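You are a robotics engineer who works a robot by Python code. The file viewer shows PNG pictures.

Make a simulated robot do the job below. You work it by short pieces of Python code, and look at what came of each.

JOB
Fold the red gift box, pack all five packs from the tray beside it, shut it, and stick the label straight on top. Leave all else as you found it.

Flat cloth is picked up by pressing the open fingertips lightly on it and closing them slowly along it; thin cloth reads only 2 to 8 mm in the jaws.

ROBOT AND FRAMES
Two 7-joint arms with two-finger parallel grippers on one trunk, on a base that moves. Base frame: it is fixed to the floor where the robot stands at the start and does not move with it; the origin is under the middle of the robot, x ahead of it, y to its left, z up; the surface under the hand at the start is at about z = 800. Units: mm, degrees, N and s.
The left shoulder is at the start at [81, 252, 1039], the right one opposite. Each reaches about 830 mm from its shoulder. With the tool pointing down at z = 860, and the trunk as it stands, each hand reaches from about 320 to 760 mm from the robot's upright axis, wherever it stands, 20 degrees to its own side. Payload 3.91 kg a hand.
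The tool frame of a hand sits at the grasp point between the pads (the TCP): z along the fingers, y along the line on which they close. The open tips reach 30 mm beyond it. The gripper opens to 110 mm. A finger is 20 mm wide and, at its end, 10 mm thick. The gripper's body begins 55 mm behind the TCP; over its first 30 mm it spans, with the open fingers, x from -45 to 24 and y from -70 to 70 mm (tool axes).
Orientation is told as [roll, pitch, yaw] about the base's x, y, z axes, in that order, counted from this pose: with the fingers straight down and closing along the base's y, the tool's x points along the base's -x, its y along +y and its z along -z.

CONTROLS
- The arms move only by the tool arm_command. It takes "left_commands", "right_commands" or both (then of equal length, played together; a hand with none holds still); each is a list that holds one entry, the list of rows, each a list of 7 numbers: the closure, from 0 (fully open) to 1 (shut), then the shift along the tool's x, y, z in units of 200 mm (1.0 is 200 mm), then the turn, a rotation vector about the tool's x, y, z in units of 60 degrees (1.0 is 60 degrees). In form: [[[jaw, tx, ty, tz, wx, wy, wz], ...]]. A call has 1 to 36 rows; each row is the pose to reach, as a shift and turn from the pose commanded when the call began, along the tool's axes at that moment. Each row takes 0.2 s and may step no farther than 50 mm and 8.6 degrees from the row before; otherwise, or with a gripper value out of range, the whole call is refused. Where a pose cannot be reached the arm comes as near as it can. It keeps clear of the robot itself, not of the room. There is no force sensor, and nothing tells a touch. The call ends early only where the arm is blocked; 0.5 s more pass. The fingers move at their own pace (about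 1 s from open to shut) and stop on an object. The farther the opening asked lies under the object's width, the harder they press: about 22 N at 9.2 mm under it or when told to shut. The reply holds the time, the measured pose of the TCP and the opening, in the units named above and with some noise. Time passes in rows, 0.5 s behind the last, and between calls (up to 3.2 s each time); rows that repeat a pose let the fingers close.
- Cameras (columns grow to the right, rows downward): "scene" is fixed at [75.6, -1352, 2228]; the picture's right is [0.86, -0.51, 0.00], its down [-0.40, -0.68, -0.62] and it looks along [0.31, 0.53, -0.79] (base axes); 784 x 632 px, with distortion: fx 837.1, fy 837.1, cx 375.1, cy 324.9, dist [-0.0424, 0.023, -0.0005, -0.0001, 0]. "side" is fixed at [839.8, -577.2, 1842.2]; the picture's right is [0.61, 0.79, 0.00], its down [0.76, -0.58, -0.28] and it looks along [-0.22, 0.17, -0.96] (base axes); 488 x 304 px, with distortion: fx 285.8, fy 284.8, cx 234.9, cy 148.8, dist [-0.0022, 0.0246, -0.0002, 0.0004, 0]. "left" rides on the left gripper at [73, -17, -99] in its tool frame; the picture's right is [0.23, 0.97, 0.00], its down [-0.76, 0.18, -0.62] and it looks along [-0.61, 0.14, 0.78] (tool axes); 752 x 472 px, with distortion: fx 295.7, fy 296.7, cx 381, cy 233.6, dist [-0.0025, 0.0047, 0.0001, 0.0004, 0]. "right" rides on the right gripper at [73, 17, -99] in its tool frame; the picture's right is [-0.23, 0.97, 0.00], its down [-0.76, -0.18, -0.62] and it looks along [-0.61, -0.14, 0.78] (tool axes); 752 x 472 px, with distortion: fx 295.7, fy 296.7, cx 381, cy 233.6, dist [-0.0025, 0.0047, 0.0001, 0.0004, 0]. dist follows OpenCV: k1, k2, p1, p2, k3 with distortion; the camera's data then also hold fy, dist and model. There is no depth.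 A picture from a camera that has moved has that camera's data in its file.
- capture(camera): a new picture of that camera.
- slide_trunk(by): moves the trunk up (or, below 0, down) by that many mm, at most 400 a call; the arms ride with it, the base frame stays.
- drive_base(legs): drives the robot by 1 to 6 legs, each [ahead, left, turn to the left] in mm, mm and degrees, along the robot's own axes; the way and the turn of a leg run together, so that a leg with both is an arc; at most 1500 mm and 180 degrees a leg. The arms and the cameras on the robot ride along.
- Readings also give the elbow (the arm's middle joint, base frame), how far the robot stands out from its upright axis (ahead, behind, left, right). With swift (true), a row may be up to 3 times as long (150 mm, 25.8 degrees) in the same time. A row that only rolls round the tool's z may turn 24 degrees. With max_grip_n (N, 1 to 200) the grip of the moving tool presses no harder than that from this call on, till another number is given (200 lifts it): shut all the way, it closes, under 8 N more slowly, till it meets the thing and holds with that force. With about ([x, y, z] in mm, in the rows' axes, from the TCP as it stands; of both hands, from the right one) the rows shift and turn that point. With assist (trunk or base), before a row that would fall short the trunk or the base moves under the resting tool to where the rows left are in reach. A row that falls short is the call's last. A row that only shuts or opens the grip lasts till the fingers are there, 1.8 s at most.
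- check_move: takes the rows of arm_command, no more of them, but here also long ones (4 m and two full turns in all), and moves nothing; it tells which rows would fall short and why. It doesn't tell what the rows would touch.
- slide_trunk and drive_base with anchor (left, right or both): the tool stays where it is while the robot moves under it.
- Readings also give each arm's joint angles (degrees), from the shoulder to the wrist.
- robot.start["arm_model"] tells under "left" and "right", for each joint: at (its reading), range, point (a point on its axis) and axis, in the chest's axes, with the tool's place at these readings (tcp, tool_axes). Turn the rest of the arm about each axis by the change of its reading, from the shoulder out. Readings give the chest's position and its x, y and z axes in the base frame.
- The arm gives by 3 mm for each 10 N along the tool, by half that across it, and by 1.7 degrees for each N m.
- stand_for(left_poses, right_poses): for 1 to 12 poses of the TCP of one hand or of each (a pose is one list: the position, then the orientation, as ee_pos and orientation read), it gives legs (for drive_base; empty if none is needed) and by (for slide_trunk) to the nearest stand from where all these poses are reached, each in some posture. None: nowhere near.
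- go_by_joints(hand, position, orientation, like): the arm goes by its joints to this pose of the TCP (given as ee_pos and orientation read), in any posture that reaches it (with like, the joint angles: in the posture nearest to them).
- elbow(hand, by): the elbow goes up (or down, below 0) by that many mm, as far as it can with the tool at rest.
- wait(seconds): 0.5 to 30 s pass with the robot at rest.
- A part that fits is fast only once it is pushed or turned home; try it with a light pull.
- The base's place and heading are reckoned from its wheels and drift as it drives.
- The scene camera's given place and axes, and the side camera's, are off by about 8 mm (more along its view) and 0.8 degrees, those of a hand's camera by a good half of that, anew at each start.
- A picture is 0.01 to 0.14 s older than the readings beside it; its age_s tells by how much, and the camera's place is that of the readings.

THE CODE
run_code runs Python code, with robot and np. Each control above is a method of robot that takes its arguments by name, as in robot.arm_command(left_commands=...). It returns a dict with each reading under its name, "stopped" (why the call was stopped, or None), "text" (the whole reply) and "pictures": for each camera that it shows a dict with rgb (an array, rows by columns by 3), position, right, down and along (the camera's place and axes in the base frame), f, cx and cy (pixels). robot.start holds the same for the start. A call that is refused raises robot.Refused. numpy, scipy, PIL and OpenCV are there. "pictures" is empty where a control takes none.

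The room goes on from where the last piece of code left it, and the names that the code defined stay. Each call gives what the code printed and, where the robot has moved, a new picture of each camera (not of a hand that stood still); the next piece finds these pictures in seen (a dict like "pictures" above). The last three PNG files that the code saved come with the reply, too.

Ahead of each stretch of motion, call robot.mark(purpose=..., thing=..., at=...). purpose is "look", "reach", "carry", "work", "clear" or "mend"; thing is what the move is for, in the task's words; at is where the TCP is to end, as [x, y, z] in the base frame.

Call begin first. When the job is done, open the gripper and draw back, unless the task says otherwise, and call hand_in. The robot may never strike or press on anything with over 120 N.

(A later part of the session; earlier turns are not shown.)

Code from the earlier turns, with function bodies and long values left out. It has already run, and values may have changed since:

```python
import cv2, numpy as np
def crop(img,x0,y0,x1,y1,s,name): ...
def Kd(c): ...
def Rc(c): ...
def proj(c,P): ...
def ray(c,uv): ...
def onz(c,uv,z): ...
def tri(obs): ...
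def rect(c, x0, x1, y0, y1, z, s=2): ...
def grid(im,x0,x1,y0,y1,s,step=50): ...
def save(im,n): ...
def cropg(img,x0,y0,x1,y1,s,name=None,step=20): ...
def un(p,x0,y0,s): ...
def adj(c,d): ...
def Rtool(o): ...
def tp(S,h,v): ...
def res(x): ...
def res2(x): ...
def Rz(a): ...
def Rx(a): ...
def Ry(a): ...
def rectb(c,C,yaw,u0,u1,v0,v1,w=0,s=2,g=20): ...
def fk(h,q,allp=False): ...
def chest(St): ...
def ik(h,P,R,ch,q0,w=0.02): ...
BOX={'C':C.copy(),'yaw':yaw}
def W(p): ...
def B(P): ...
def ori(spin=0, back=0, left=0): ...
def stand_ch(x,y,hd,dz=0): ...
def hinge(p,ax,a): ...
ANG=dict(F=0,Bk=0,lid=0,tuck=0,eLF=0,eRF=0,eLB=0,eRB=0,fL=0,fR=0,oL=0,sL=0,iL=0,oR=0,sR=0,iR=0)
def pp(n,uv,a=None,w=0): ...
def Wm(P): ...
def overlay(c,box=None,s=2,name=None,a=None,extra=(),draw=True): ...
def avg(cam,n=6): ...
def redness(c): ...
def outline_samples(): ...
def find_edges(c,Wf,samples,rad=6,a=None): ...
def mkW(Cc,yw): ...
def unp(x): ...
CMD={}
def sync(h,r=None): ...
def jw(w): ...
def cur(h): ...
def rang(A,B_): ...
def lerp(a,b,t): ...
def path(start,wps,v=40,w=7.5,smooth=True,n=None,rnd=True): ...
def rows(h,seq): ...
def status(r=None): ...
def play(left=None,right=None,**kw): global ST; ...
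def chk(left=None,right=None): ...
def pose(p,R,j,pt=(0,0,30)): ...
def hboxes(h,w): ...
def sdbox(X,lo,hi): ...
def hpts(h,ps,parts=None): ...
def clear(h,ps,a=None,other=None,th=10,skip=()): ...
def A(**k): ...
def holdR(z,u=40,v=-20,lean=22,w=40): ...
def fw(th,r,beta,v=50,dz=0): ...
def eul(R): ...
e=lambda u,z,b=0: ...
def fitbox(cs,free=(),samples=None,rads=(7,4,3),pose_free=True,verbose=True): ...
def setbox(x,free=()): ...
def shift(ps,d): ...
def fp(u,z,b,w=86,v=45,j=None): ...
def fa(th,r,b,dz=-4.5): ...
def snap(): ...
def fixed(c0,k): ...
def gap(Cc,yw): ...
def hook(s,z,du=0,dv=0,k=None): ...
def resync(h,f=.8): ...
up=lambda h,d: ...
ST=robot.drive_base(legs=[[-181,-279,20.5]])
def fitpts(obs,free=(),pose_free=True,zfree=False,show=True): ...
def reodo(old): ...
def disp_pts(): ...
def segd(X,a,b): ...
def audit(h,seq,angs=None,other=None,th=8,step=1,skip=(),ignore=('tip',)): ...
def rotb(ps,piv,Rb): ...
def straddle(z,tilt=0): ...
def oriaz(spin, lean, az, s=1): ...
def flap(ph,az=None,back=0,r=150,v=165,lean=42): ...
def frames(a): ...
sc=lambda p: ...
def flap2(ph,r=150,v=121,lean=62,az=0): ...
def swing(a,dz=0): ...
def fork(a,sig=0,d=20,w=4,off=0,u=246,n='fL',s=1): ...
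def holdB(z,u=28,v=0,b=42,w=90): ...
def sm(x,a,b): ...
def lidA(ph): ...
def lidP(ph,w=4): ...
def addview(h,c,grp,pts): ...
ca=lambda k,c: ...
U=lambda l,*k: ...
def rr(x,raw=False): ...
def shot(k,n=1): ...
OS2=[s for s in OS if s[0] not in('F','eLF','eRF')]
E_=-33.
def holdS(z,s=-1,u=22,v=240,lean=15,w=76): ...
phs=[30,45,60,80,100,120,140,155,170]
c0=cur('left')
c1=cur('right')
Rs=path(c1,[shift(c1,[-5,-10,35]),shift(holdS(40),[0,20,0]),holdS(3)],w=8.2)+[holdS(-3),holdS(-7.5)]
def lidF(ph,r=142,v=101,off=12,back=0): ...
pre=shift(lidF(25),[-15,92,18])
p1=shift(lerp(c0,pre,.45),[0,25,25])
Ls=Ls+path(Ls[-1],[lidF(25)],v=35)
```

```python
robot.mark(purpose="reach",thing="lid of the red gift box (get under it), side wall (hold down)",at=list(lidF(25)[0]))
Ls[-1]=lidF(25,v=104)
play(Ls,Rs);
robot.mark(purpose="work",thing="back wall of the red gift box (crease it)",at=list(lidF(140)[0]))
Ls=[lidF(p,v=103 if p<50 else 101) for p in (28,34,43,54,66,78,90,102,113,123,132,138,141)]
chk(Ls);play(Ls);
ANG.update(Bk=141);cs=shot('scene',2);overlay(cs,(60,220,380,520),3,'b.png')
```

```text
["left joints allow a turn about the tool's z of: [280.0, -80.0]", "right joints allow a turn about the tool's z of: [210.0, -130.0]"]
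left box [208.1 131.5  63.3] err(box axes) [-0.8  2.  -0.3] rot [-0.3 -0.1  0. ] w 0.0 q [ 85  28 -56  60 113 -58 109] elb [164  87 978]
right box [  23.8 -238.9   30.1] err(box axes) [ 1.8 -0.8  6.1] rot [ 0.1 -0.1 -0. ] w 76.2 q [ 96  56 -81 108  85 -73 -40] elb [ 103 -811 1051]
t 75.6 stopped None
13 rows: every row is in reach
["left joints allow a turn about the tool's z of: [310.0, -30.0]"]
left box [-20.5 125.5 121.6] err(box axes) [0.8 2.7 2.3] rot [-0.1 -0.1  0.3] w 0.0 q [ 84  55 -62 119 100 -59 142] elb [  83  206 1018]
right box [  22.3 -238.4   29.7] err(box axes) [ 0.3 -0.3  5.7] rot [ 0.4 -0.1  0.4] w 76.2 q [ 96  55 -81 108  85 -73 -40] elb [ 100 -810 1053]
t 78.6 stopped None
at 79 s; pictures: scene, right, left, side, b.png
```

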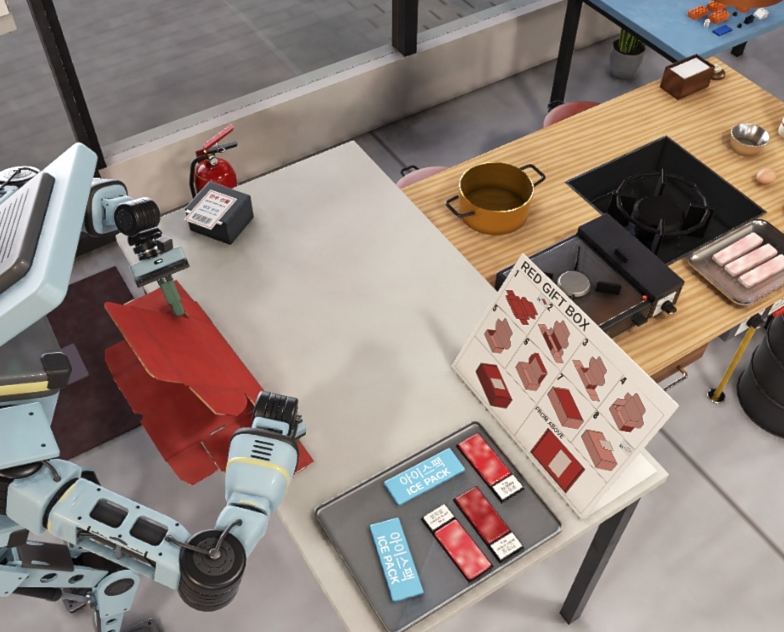

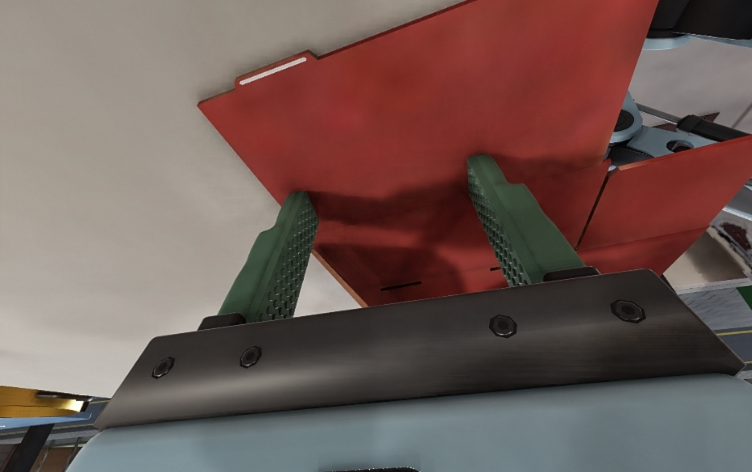

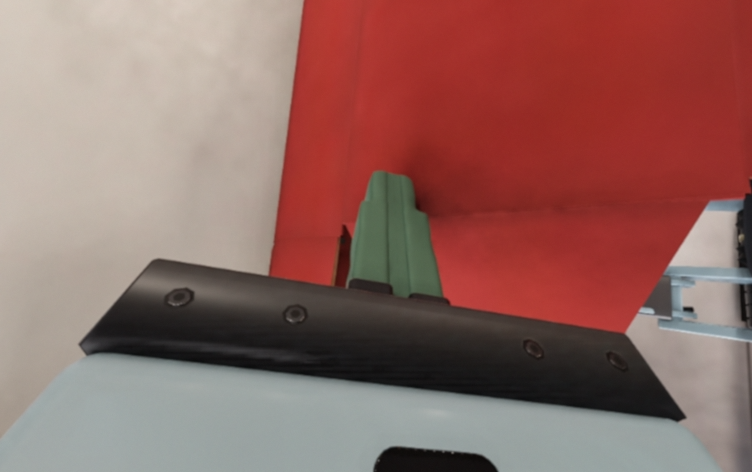

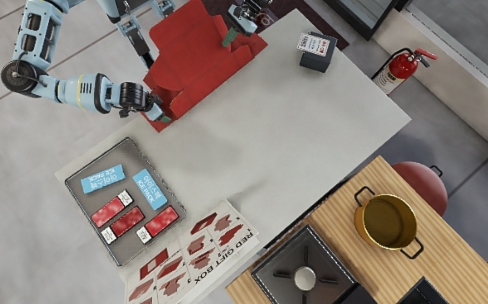

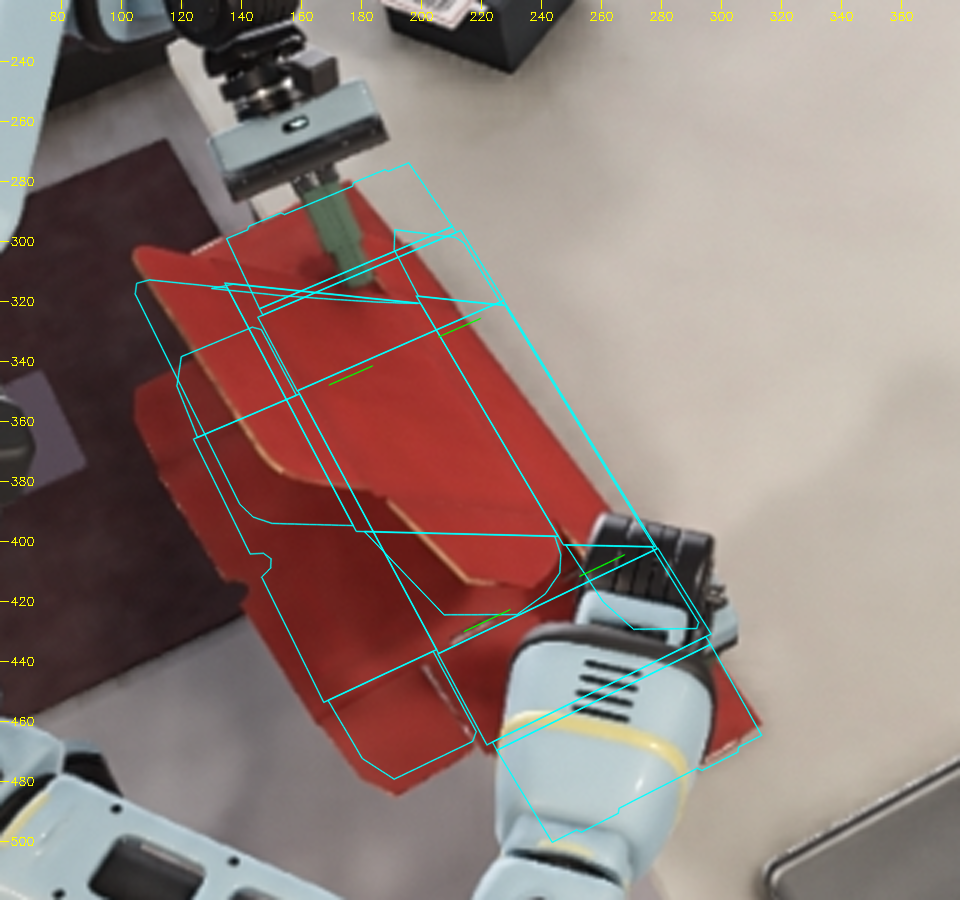

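```python
TE={'p':W([E_,0,-3]),'yaw':0.7}
cs=shot('scene',4);cd=shot('side',4);cl=shot('left',2);cr=shot('right',2)
s2=lambda p:un(p,60,220,3)
obs=[(cs,'eRF',(-144,-201.5),s2((397,795))),(cs,'F',(-151,0),s2((247,588))),(cs,'eLF',(-144,201.5),s2((136,391))),(cs,'iR',(75,-294),s2((762,724))),(cs,'iL',(75,294),s2((349,181))),(cs,'fR',(288,-188),s2((467,581))),(cs,'fR',(232,-188),s2((533,586))),(cs,'tuck',(389,107),s2((136,249))),(cs,'tuck',(389,-107),s2((279,470))),(cs,'base',(-43,-121.5),s2((474,623))),
(cr,'iR',(75,-294),(198,104)),(cr,'base',(43,-121.5),(400,286)),(cl,'fL',(314,117),(708,201))]
ANG.update(Bk=128,lid=5,fL=30);fr=['Bk','lid'];x=fitpts(obs,fr);setbox(x,fr)
overlay(cs,(60,220,380,520),3,'b.png');overlay(cl,(150,0,752,340),2,'a.png');overlay(cd,(120,0,310,150),6,'c.png')
print(B(TE['p']),B(cur('left')[0]+cur('left')[1]@[0,0,30.]))
```

```text
shift [-20.2  -0.    0. ] yaw 4.88 dz -0.0 {'Bk': 129.7, 'lid': 2.2} res [0.5 2.8 2.2 0.4 1.7 1.7 1.3 1.5 3.8 3.9 9.8 2.6 3.3]
[-12.76   1.1   -3.  ] [  7.31 100.77  98.69]
at 79 s; pictures: b.png, a.png, c.png
```

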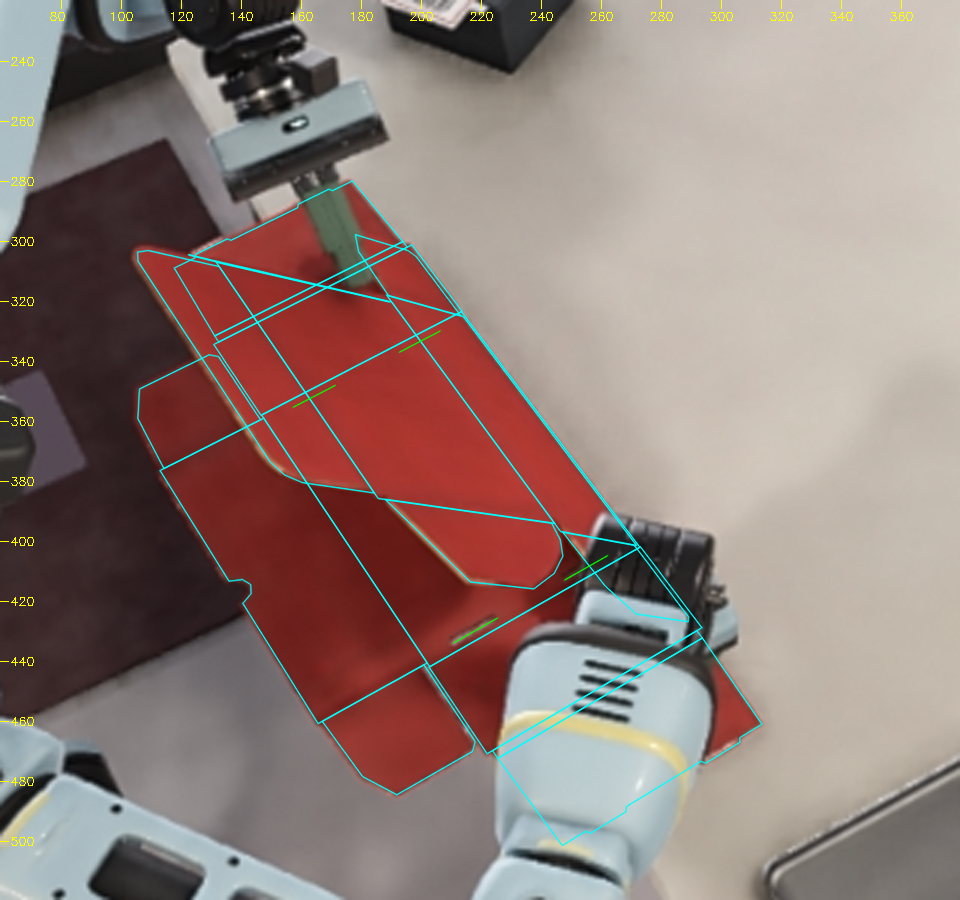

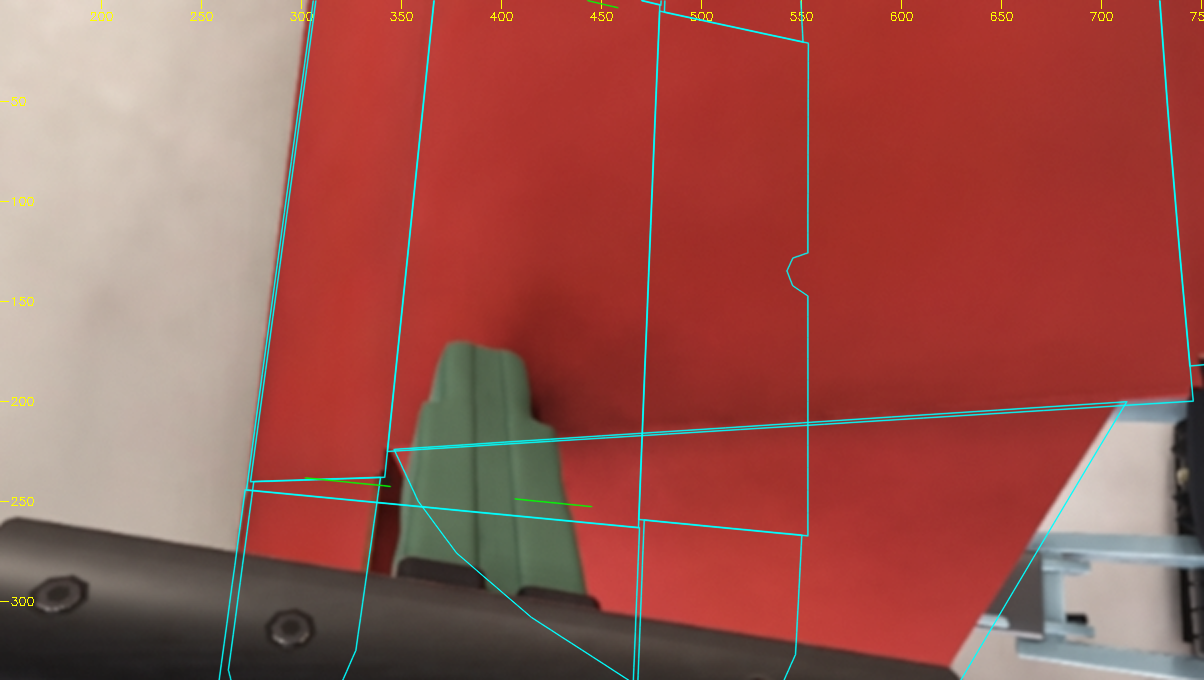

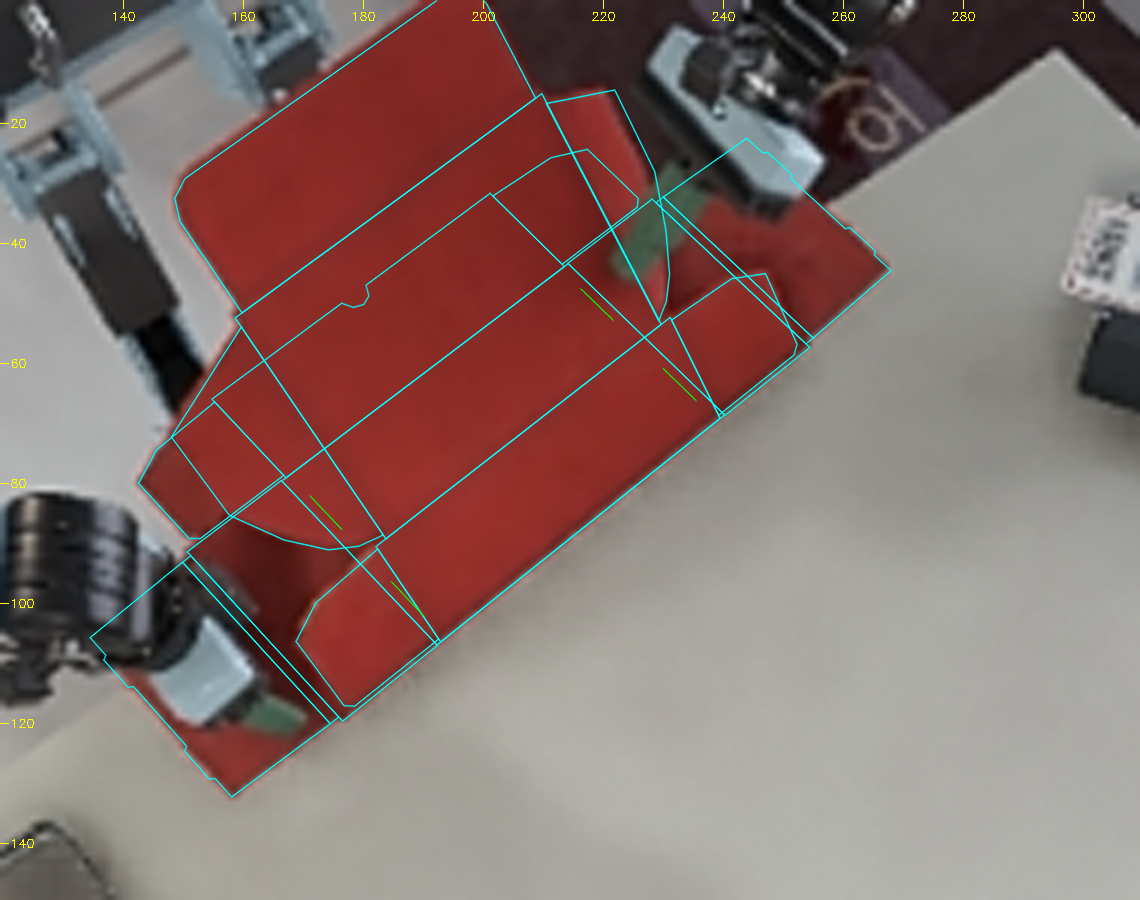

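```python
def dn(z,lean,u=9): return pose([u,99,z],oriaz(90,lean,0),1)
print(clear('left',dn(24,32),A(Bk=169,lid=0,fL=10),th=12))
play([dn(91,45,8),dn(78,41),dn(63,37),dn(52,35)]);
if abs((np.array(ST['left_ee_pos'])-CMD['left'][0])[2])<6:
    play([dn(44,34),dn(34,33),dn(26,32)]);
cs=shot('scene',2);overlay(cs,(40,220,380,520),3,'b.png',A(Bk=166,lid=0))
```

```text
{'tip+:Bk': 4.5, 'tip-:Bk': 6.0, 'tip+:lid': 3.6, 'tip-:lid': 7.2, 'tip+:fL': 10.0, 'zmin': 18.7}
["left joints allow a turn about the tool's z of: [330.0, -10.0]"]
left box [  6.9 118.1  85.5] err(box axes) [-2.1  1.9  9. ] rot [-1.1  0.1 -0.2] w 0.0 q [ 86  52 -68 120  86 -63 156] elb [  97  193 1021]
right box [  22.2 -241.3   29.8] err(box axes) [ 0.  -0.5  5.8] rot [ 0.4 -0.2  0.4] w 76.2 q [ 95  55 -81 107  85 -73 -40] elb [ 100 -810 1053]
t 79.9 stopped None
at 81 s; pictures: scene, left, side, b.png
```

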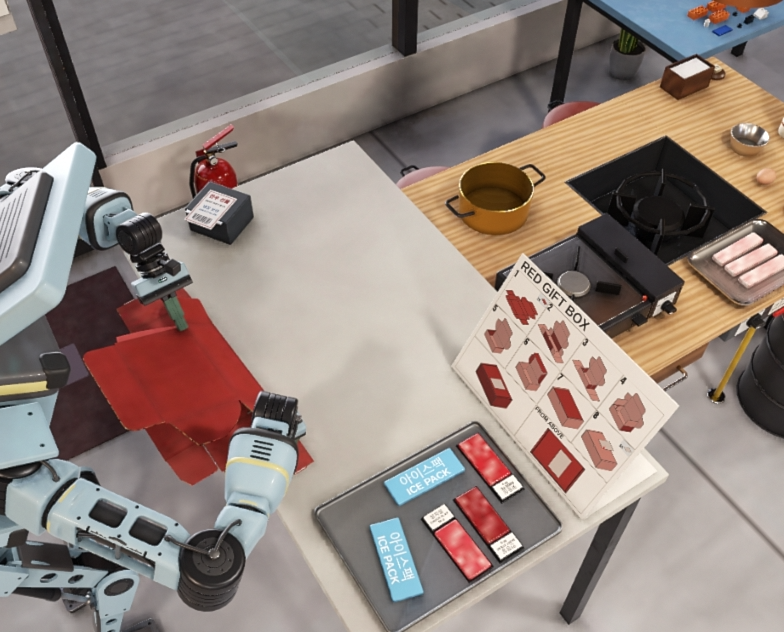

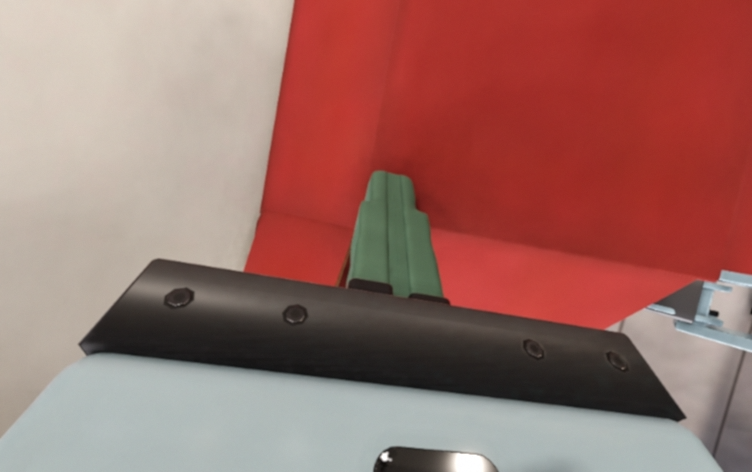

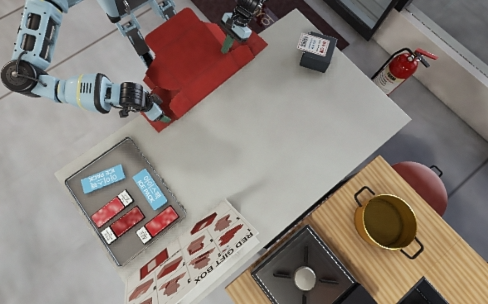

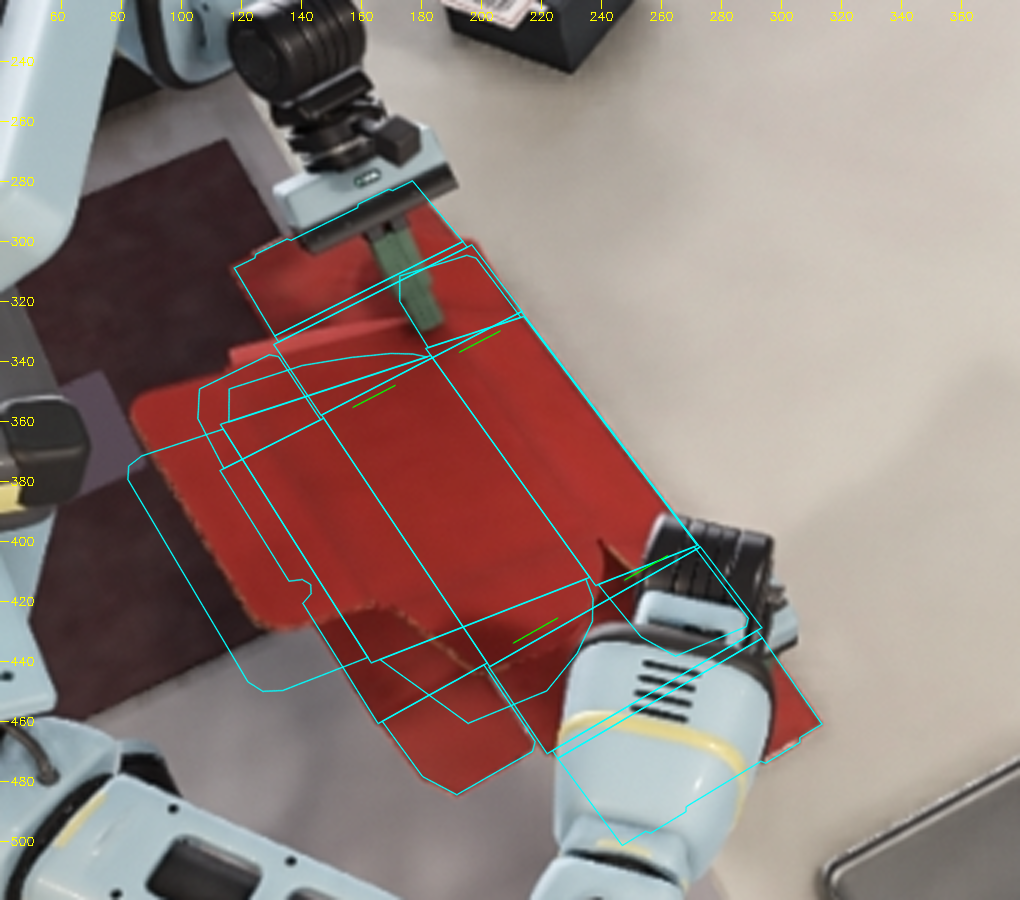

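```python
cs=shot('scene',3);s3=lambda p:un(p,40,220,3)
obs=[(cs,'tuck',(389,107),s3((134,402))),(cs,'tuck',(389,-107),s3((266,628))),(cs,'Bk',(161,-125),s3((600,540))),(cs,'fR',(288,-188),s3((490,671)))]
ANG.update(Bk=137,lid=20);fitpts(obs,['Bk','lid'],pose_free=False)
robot.mark(purpose="clear",thing="lid of the red gift box",at=list(lidF(50)[0]))
Ls=[dn(62,37),dn(80,41),dn(98,47,10)]+[lidF(p,r=130) for p in (120,108,96,84,72,62,55)]
play(Ls);
cs=shot('scene',2);overlay(cs,(60,190,420,520),3,'b.png',A(Bk=58,lid=0,fL=42))
```

```text
shift [-0.  0.  0.] yaw 4.88 dz 0.0 {'Bk': 139.6, 'lid': 20.9} res [1.9 5.  6.4 3.7]
Traceback (most recent call last):
  File "code61", line 7, in <module>
    play(Ls);
    ~~~~^^^^
  File "code12", line 65, in play
    ST=robot.arm_command(**{h+'_commands':[rows(h,s[i:i+36])] for h,s in sq.items()},**kw)
Refused: row 4 steps farther than a row can; nothing moved
at 82 s; pictures: scene, side
```

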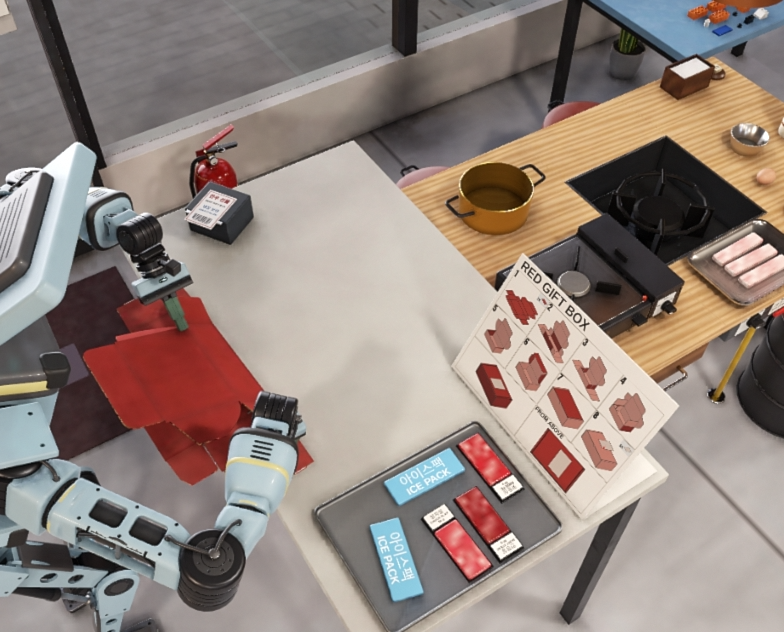

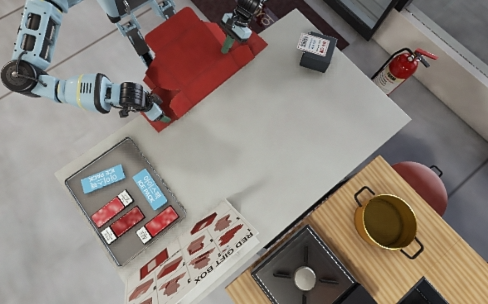

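```python
_play=play
def play(left=None,right=None,**kw):
    sq={h:list(s) for h,s in [('left',left),('right',right)] if s}
    N=max(len(s) for s in sq.values())
    for h in sq: sq[h]=[cur(h)]+sq[h]+[sq[h][-1]]*(N-len(sq[h]))
    out={h:[] for h in sq}
    for i in range(N):
        k=int(np.ceil(max(max(np.linalg.norm(s[i+1][0]-s[i][0])/49,rang(s[i][1],s[i+1][1])/8.5,.01) for s in sq.values())))
        for h,s in sq.items(): out[h]+=[lerp(s[i],s[i+1],(j+1)/k) for j in range(k)]
    return _play(out.get('left'),out.get('right'),**kw)
Ls=[dn(62,37),dn(80,43),dn(98,51,10)]+[pose(B(lidF(p,r=128)[0]+lidF(p,r=128)[1]@[0,0,30.]),oriaz(90,l,0),1) for p,l in ((121,58),(109,64),(96,68),(84,68),(72,68),(62,68),(55,68))]
play(Ls);
cs=shot('scene',2);overlay(cs,(60,190,420,520),3,'b.png',A(Bk=58,lid=0,fL=42))
```

```text
["left joints allow a turn about the tool's z of: [280.0, -80.0]"]
left box [163.6 130.2 109.4] err(box axes) [-1.1  1.4  0.2] rot [-0.3  0.  -0.5] w 0.0 q [ 80  39 -52  79 122 -62 108] elb [123 141 976]
right box [  22.3 -241.1   29.7] err(box axes) [ 0.1 -0.3  5.7] rot [ 0.3 -0.1  0.5] w 76.3 q [ 96  55 -81 108  85 -73 -40] elb [ 100 -810 1053]
t 83.9 stopped None
at 84 s; pictures: scene, left, side, b.png
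```

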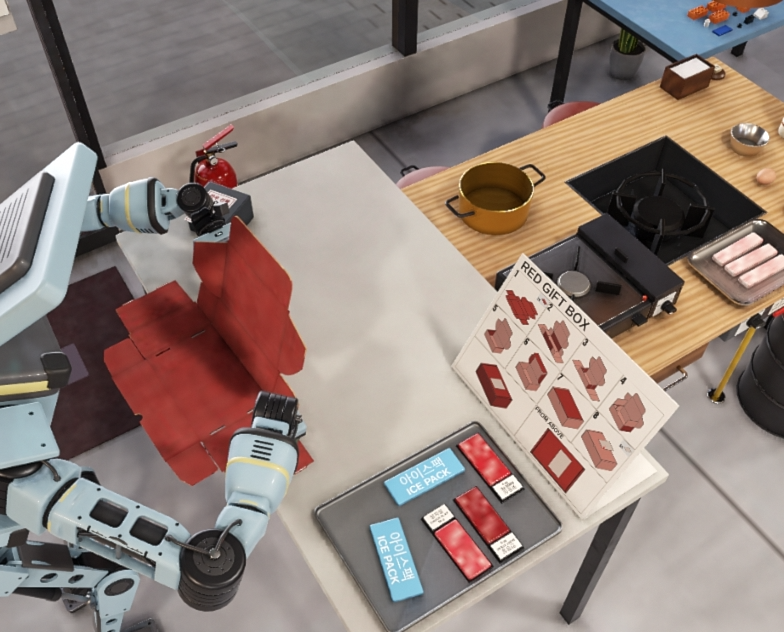

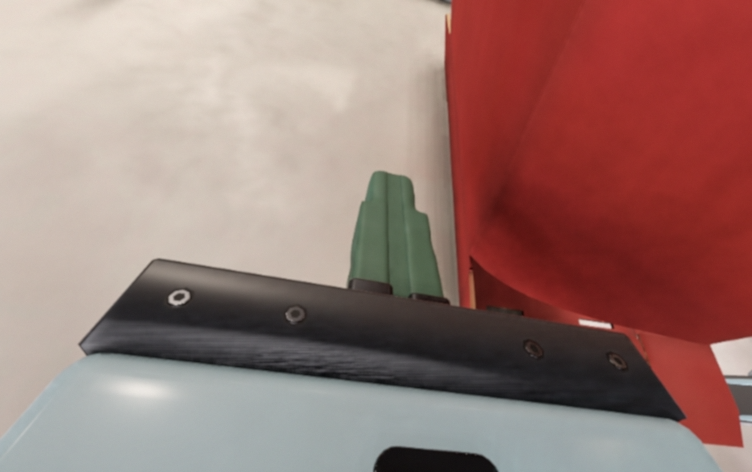

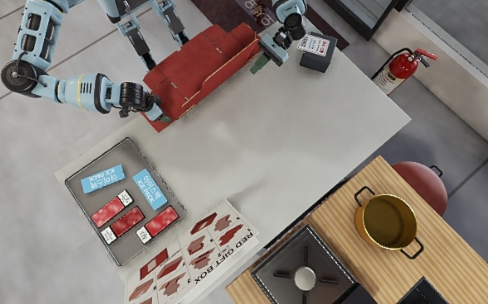

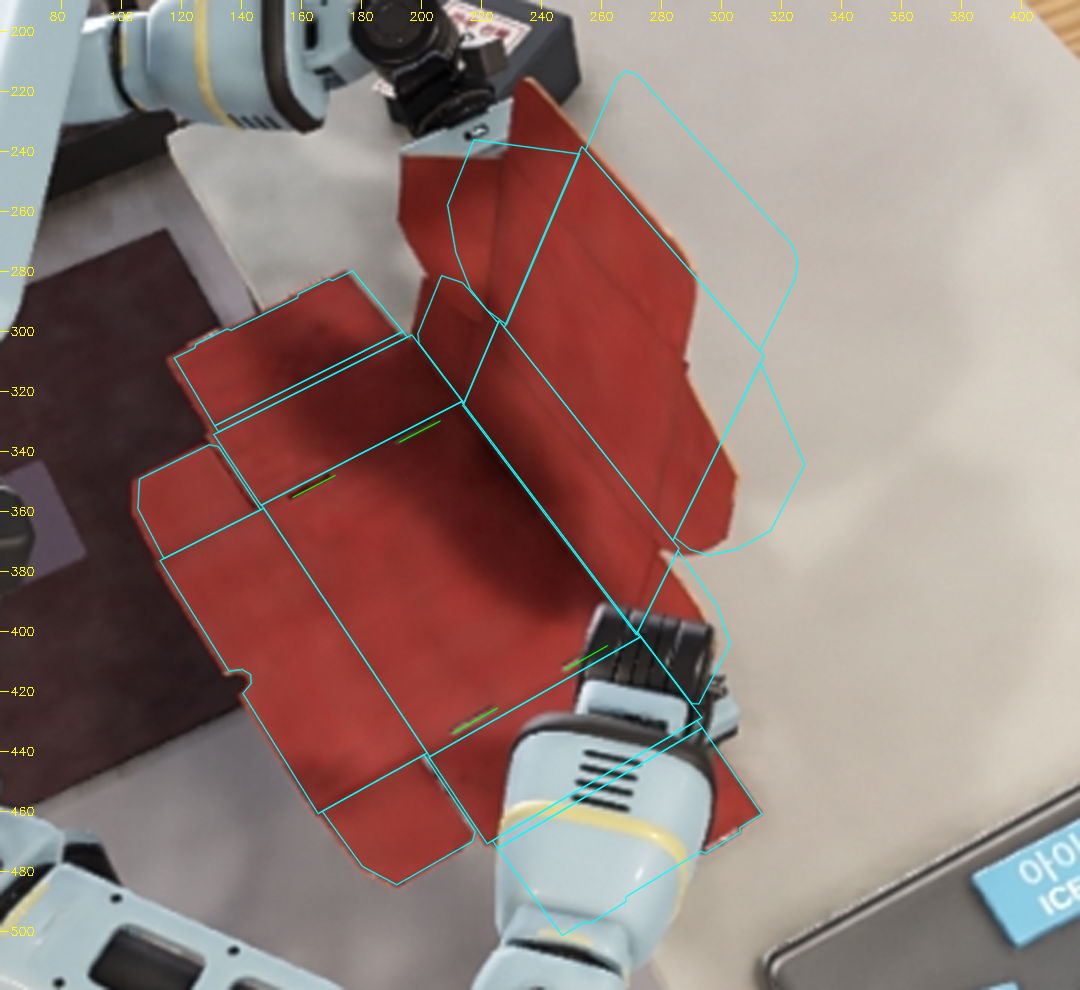

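```python
cs=shot('scene',4);cd=shot('side',4);cl=shot('left',2);s4=lambda p:un(p,60,190,3)
obs=[(cs,'tuck',(389,107),s4((526,78))),(cs,'tuck',(389,-107),s4((695,275))),(cs,'Bk',(161,-125),s4((661,551))),(cs,'fR',(288,-188),s4((738,475))),(cs,'fR',(232,-188),s4((729,537))),(cs,'lid',(320,-117),s4((689,361))),(cs,'fL',(288,188),s4((401,156))),(cs,'fL',(232,188),s4((398,221))),(cs,'eLB',(144,201.5),s4((427,277))),(cs,'eRB',(144,-201.5),s4((712,625)))]
ANG.update(Bk=68,lid=8,fL=45);fr=['Bk','lid','fL'];x=fitpts(obs,fr,pose_free=False);setbox(x,fr)
x=fitbox([cs,cd],fr,OS2,rads=(4,3));setbox(x,fr)
overlay(cs,(60,190,420,520),3,'b.png');overlay(cl,(300,0,752,450),2,'a.png');print(clear('left',cur('left'),th=25))
```

```text
shift [0. 0. 0.] yaw 4.88 dz 0.0 {'Bk': 69.4, 'lid': 4.5, 'fL': 39.3} res [ 0.8  0.7  1.1  2.1  2.4  4.4  3.7  1.8  0.3 12.6]
[35, 7] 5.7 shift [-2.   2.5  0. ] yaw 5.33 {'Bk': np.float64(67.6), 'lid': np.float64(6.3), 'fL': np.float64(40.1)}
{'body:fL': 5.7, 'zmin': 88.7}
at 84 s; pictures: b.png, a.png
```

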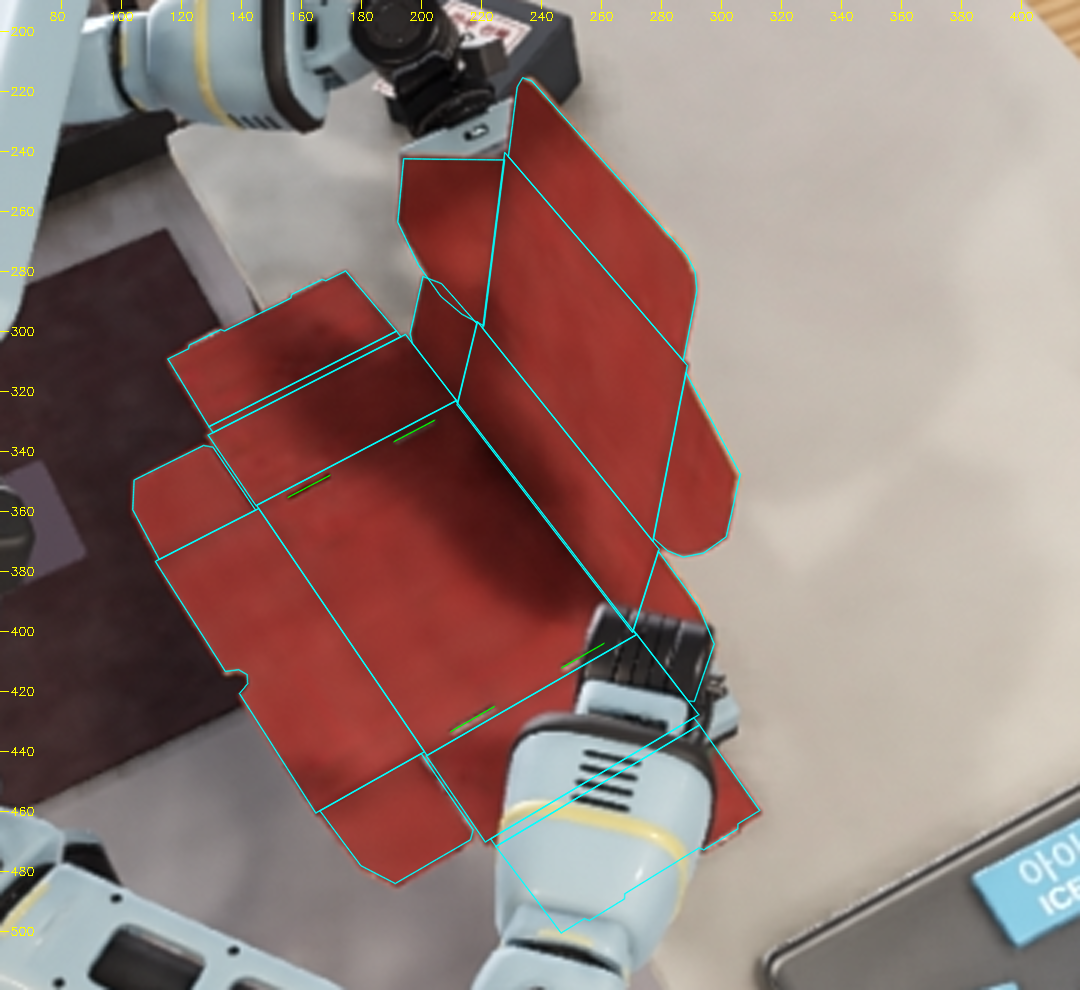

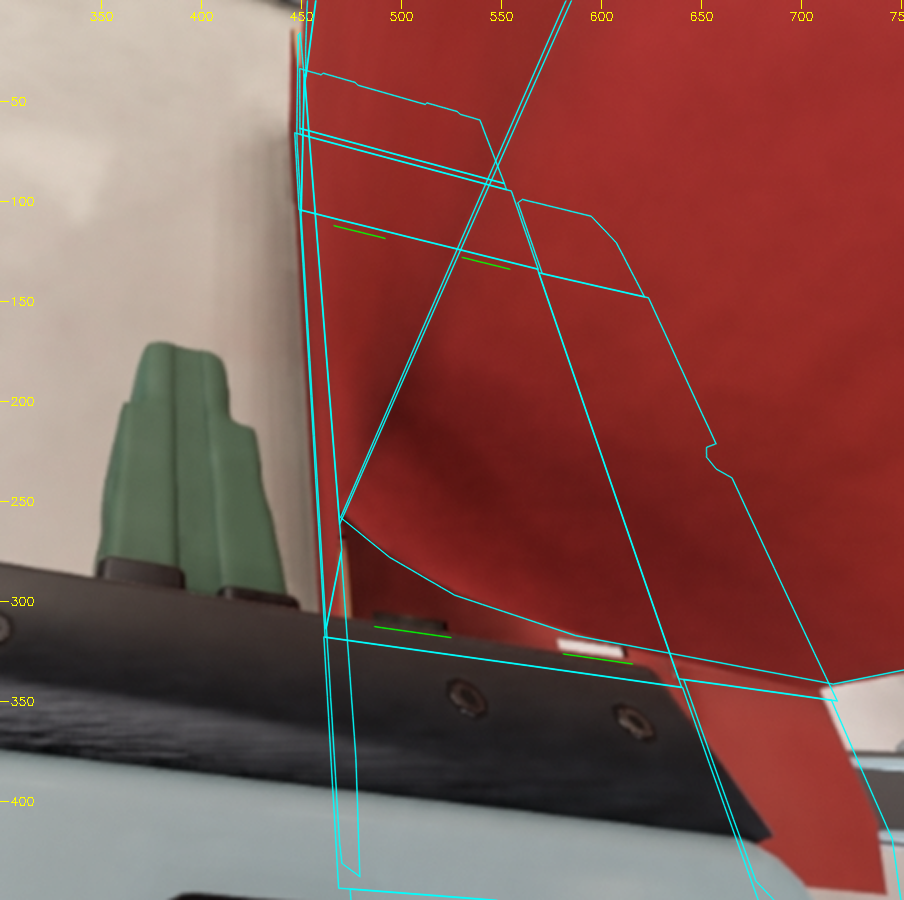

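```python
print('edge u at v=0,265,-265',[round(float(B(TE['p']+Rz(TE['yaw'])@[0,v,0])[0]),1) for v in (0,265,-265)])
c0=cur('left')
pu=lambda u,z,v=262:pose([u,v,z],ori(0,0,0),1,(-10,0,30))
o1=shift(c0,[5,75,30]);o2=shift(lerp(o1,pu(-90,60),.5),[0,40,40])
Ls=path(c0,[o1,o2,pu(-92,45),pu(-88,-12)],w=8.4)
Ls+=[pu(u,-12) for u in (-78,-66,-52,-42,-38)]
audit('left',Ls,None,cur('right'),step=3);chk(Ls)
```

```text
edge u at v=0,265,-265 [-10.7, 10.7, -32.1]
0 ik 0.0 47 elz 958 {'zmin': 97.2, 'fore': 123}
3 ik 0.0 31 elz 981 {'zmin': 118.7, 'fore': 180}
6 ik 0.0 30 elz 1044 {'zmin': 119.4, 'fore': 205}
9 ik 0.0 31 elz 1091 {'zmin': 103.9, 'fore': 216}
12 ik 0.1 12 elz 1102 {'zmin': 70.5, 'fore': 217}
15 ik 1.0 2 elz 1077 {'zmin': 3.3, 'fore': 183}
18 ik 0.2 7 elz 1070 {'zmin': -12.0, 'fore': 167}
21 ik 0.1 12 elz 1071 {'zmin': -12.0, 'fore': 166}
22 rows: every row is in reach
at 84 s; pictures: scene, side
```

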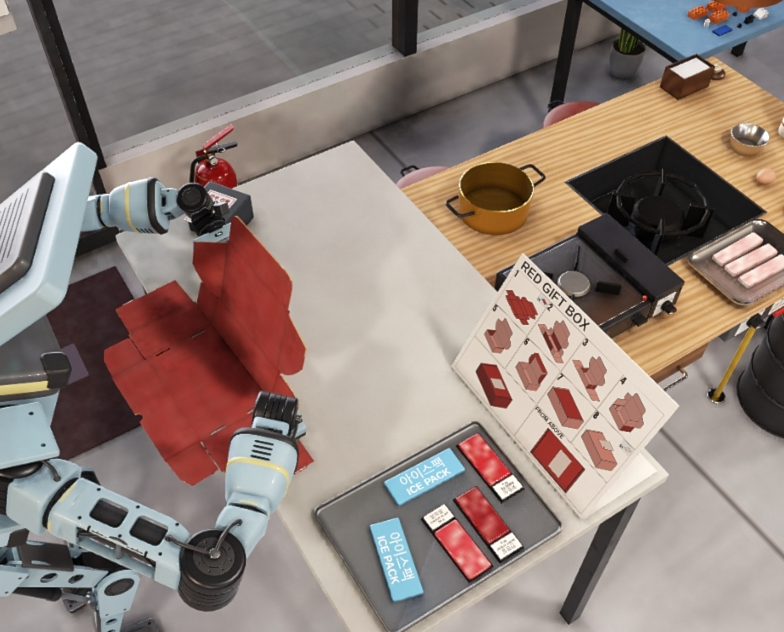

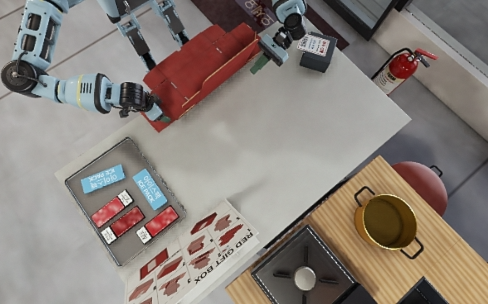

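```python
robot.mark(purpose="mend",thing="red gift box blank (square it after it swung)",at=list(Ls[-1][0]))
piv=W([22,-241,0]);back=shift(Ls[-1],[-8,0,0]);upp=shift(Ls[-1],[-8,-10,60])
BOX['C']=piv+Rz(-4.4)@(BOX['C']-piv);BOX['yaw']-=4.4
def holdV(z,u=15,v=58,w=96): return pose([u,v,z],ori(0,0,0),jw(w))
Ls2=Ls+[back]+path(back,[upp,holdV(50,5,75),holdV(8)],w=8.4)
play(Ls2);
cs=shot('scene',3);cd=shot('side',3);cl=shot('left',2)
x=fitbox([cs,cd],['Bk'],OS2,rads=(8,5,3));setbox(x,['Bk'])
overlay(cl,None,2,'a.png');overlay(cs,(60,190,420,520),3,'b.png')
```

```text
["left joints allow a turn about the tool's z of: [250.0, -100.0]"]
left box [15.  58.3 38.8] err(box axes) [-0.   0.3  0.8] rot [ 0.3  0.1 -0.1] w 95.7 q [ 93  22 -76 102  68 -98  75] elb [ 187   50 1000]
right box [  23.2 -244.2   29.7] err(box axes) [ 0.7 -0.7  5.7] rot [ 0.4 -0.2 -0.3] w 76.3 q [ 97  56 -83 108  86 -72 -40] elb [ 102 -810 1056]
t 90.8 stopped None
[18, 16] 8.6 shift [ 0.1 -2.6  0. ] yaw 1.06 {'Bk': np.float64(66.2)}
at 91 s; pictures: scene, left, side, a.png, b.png
```

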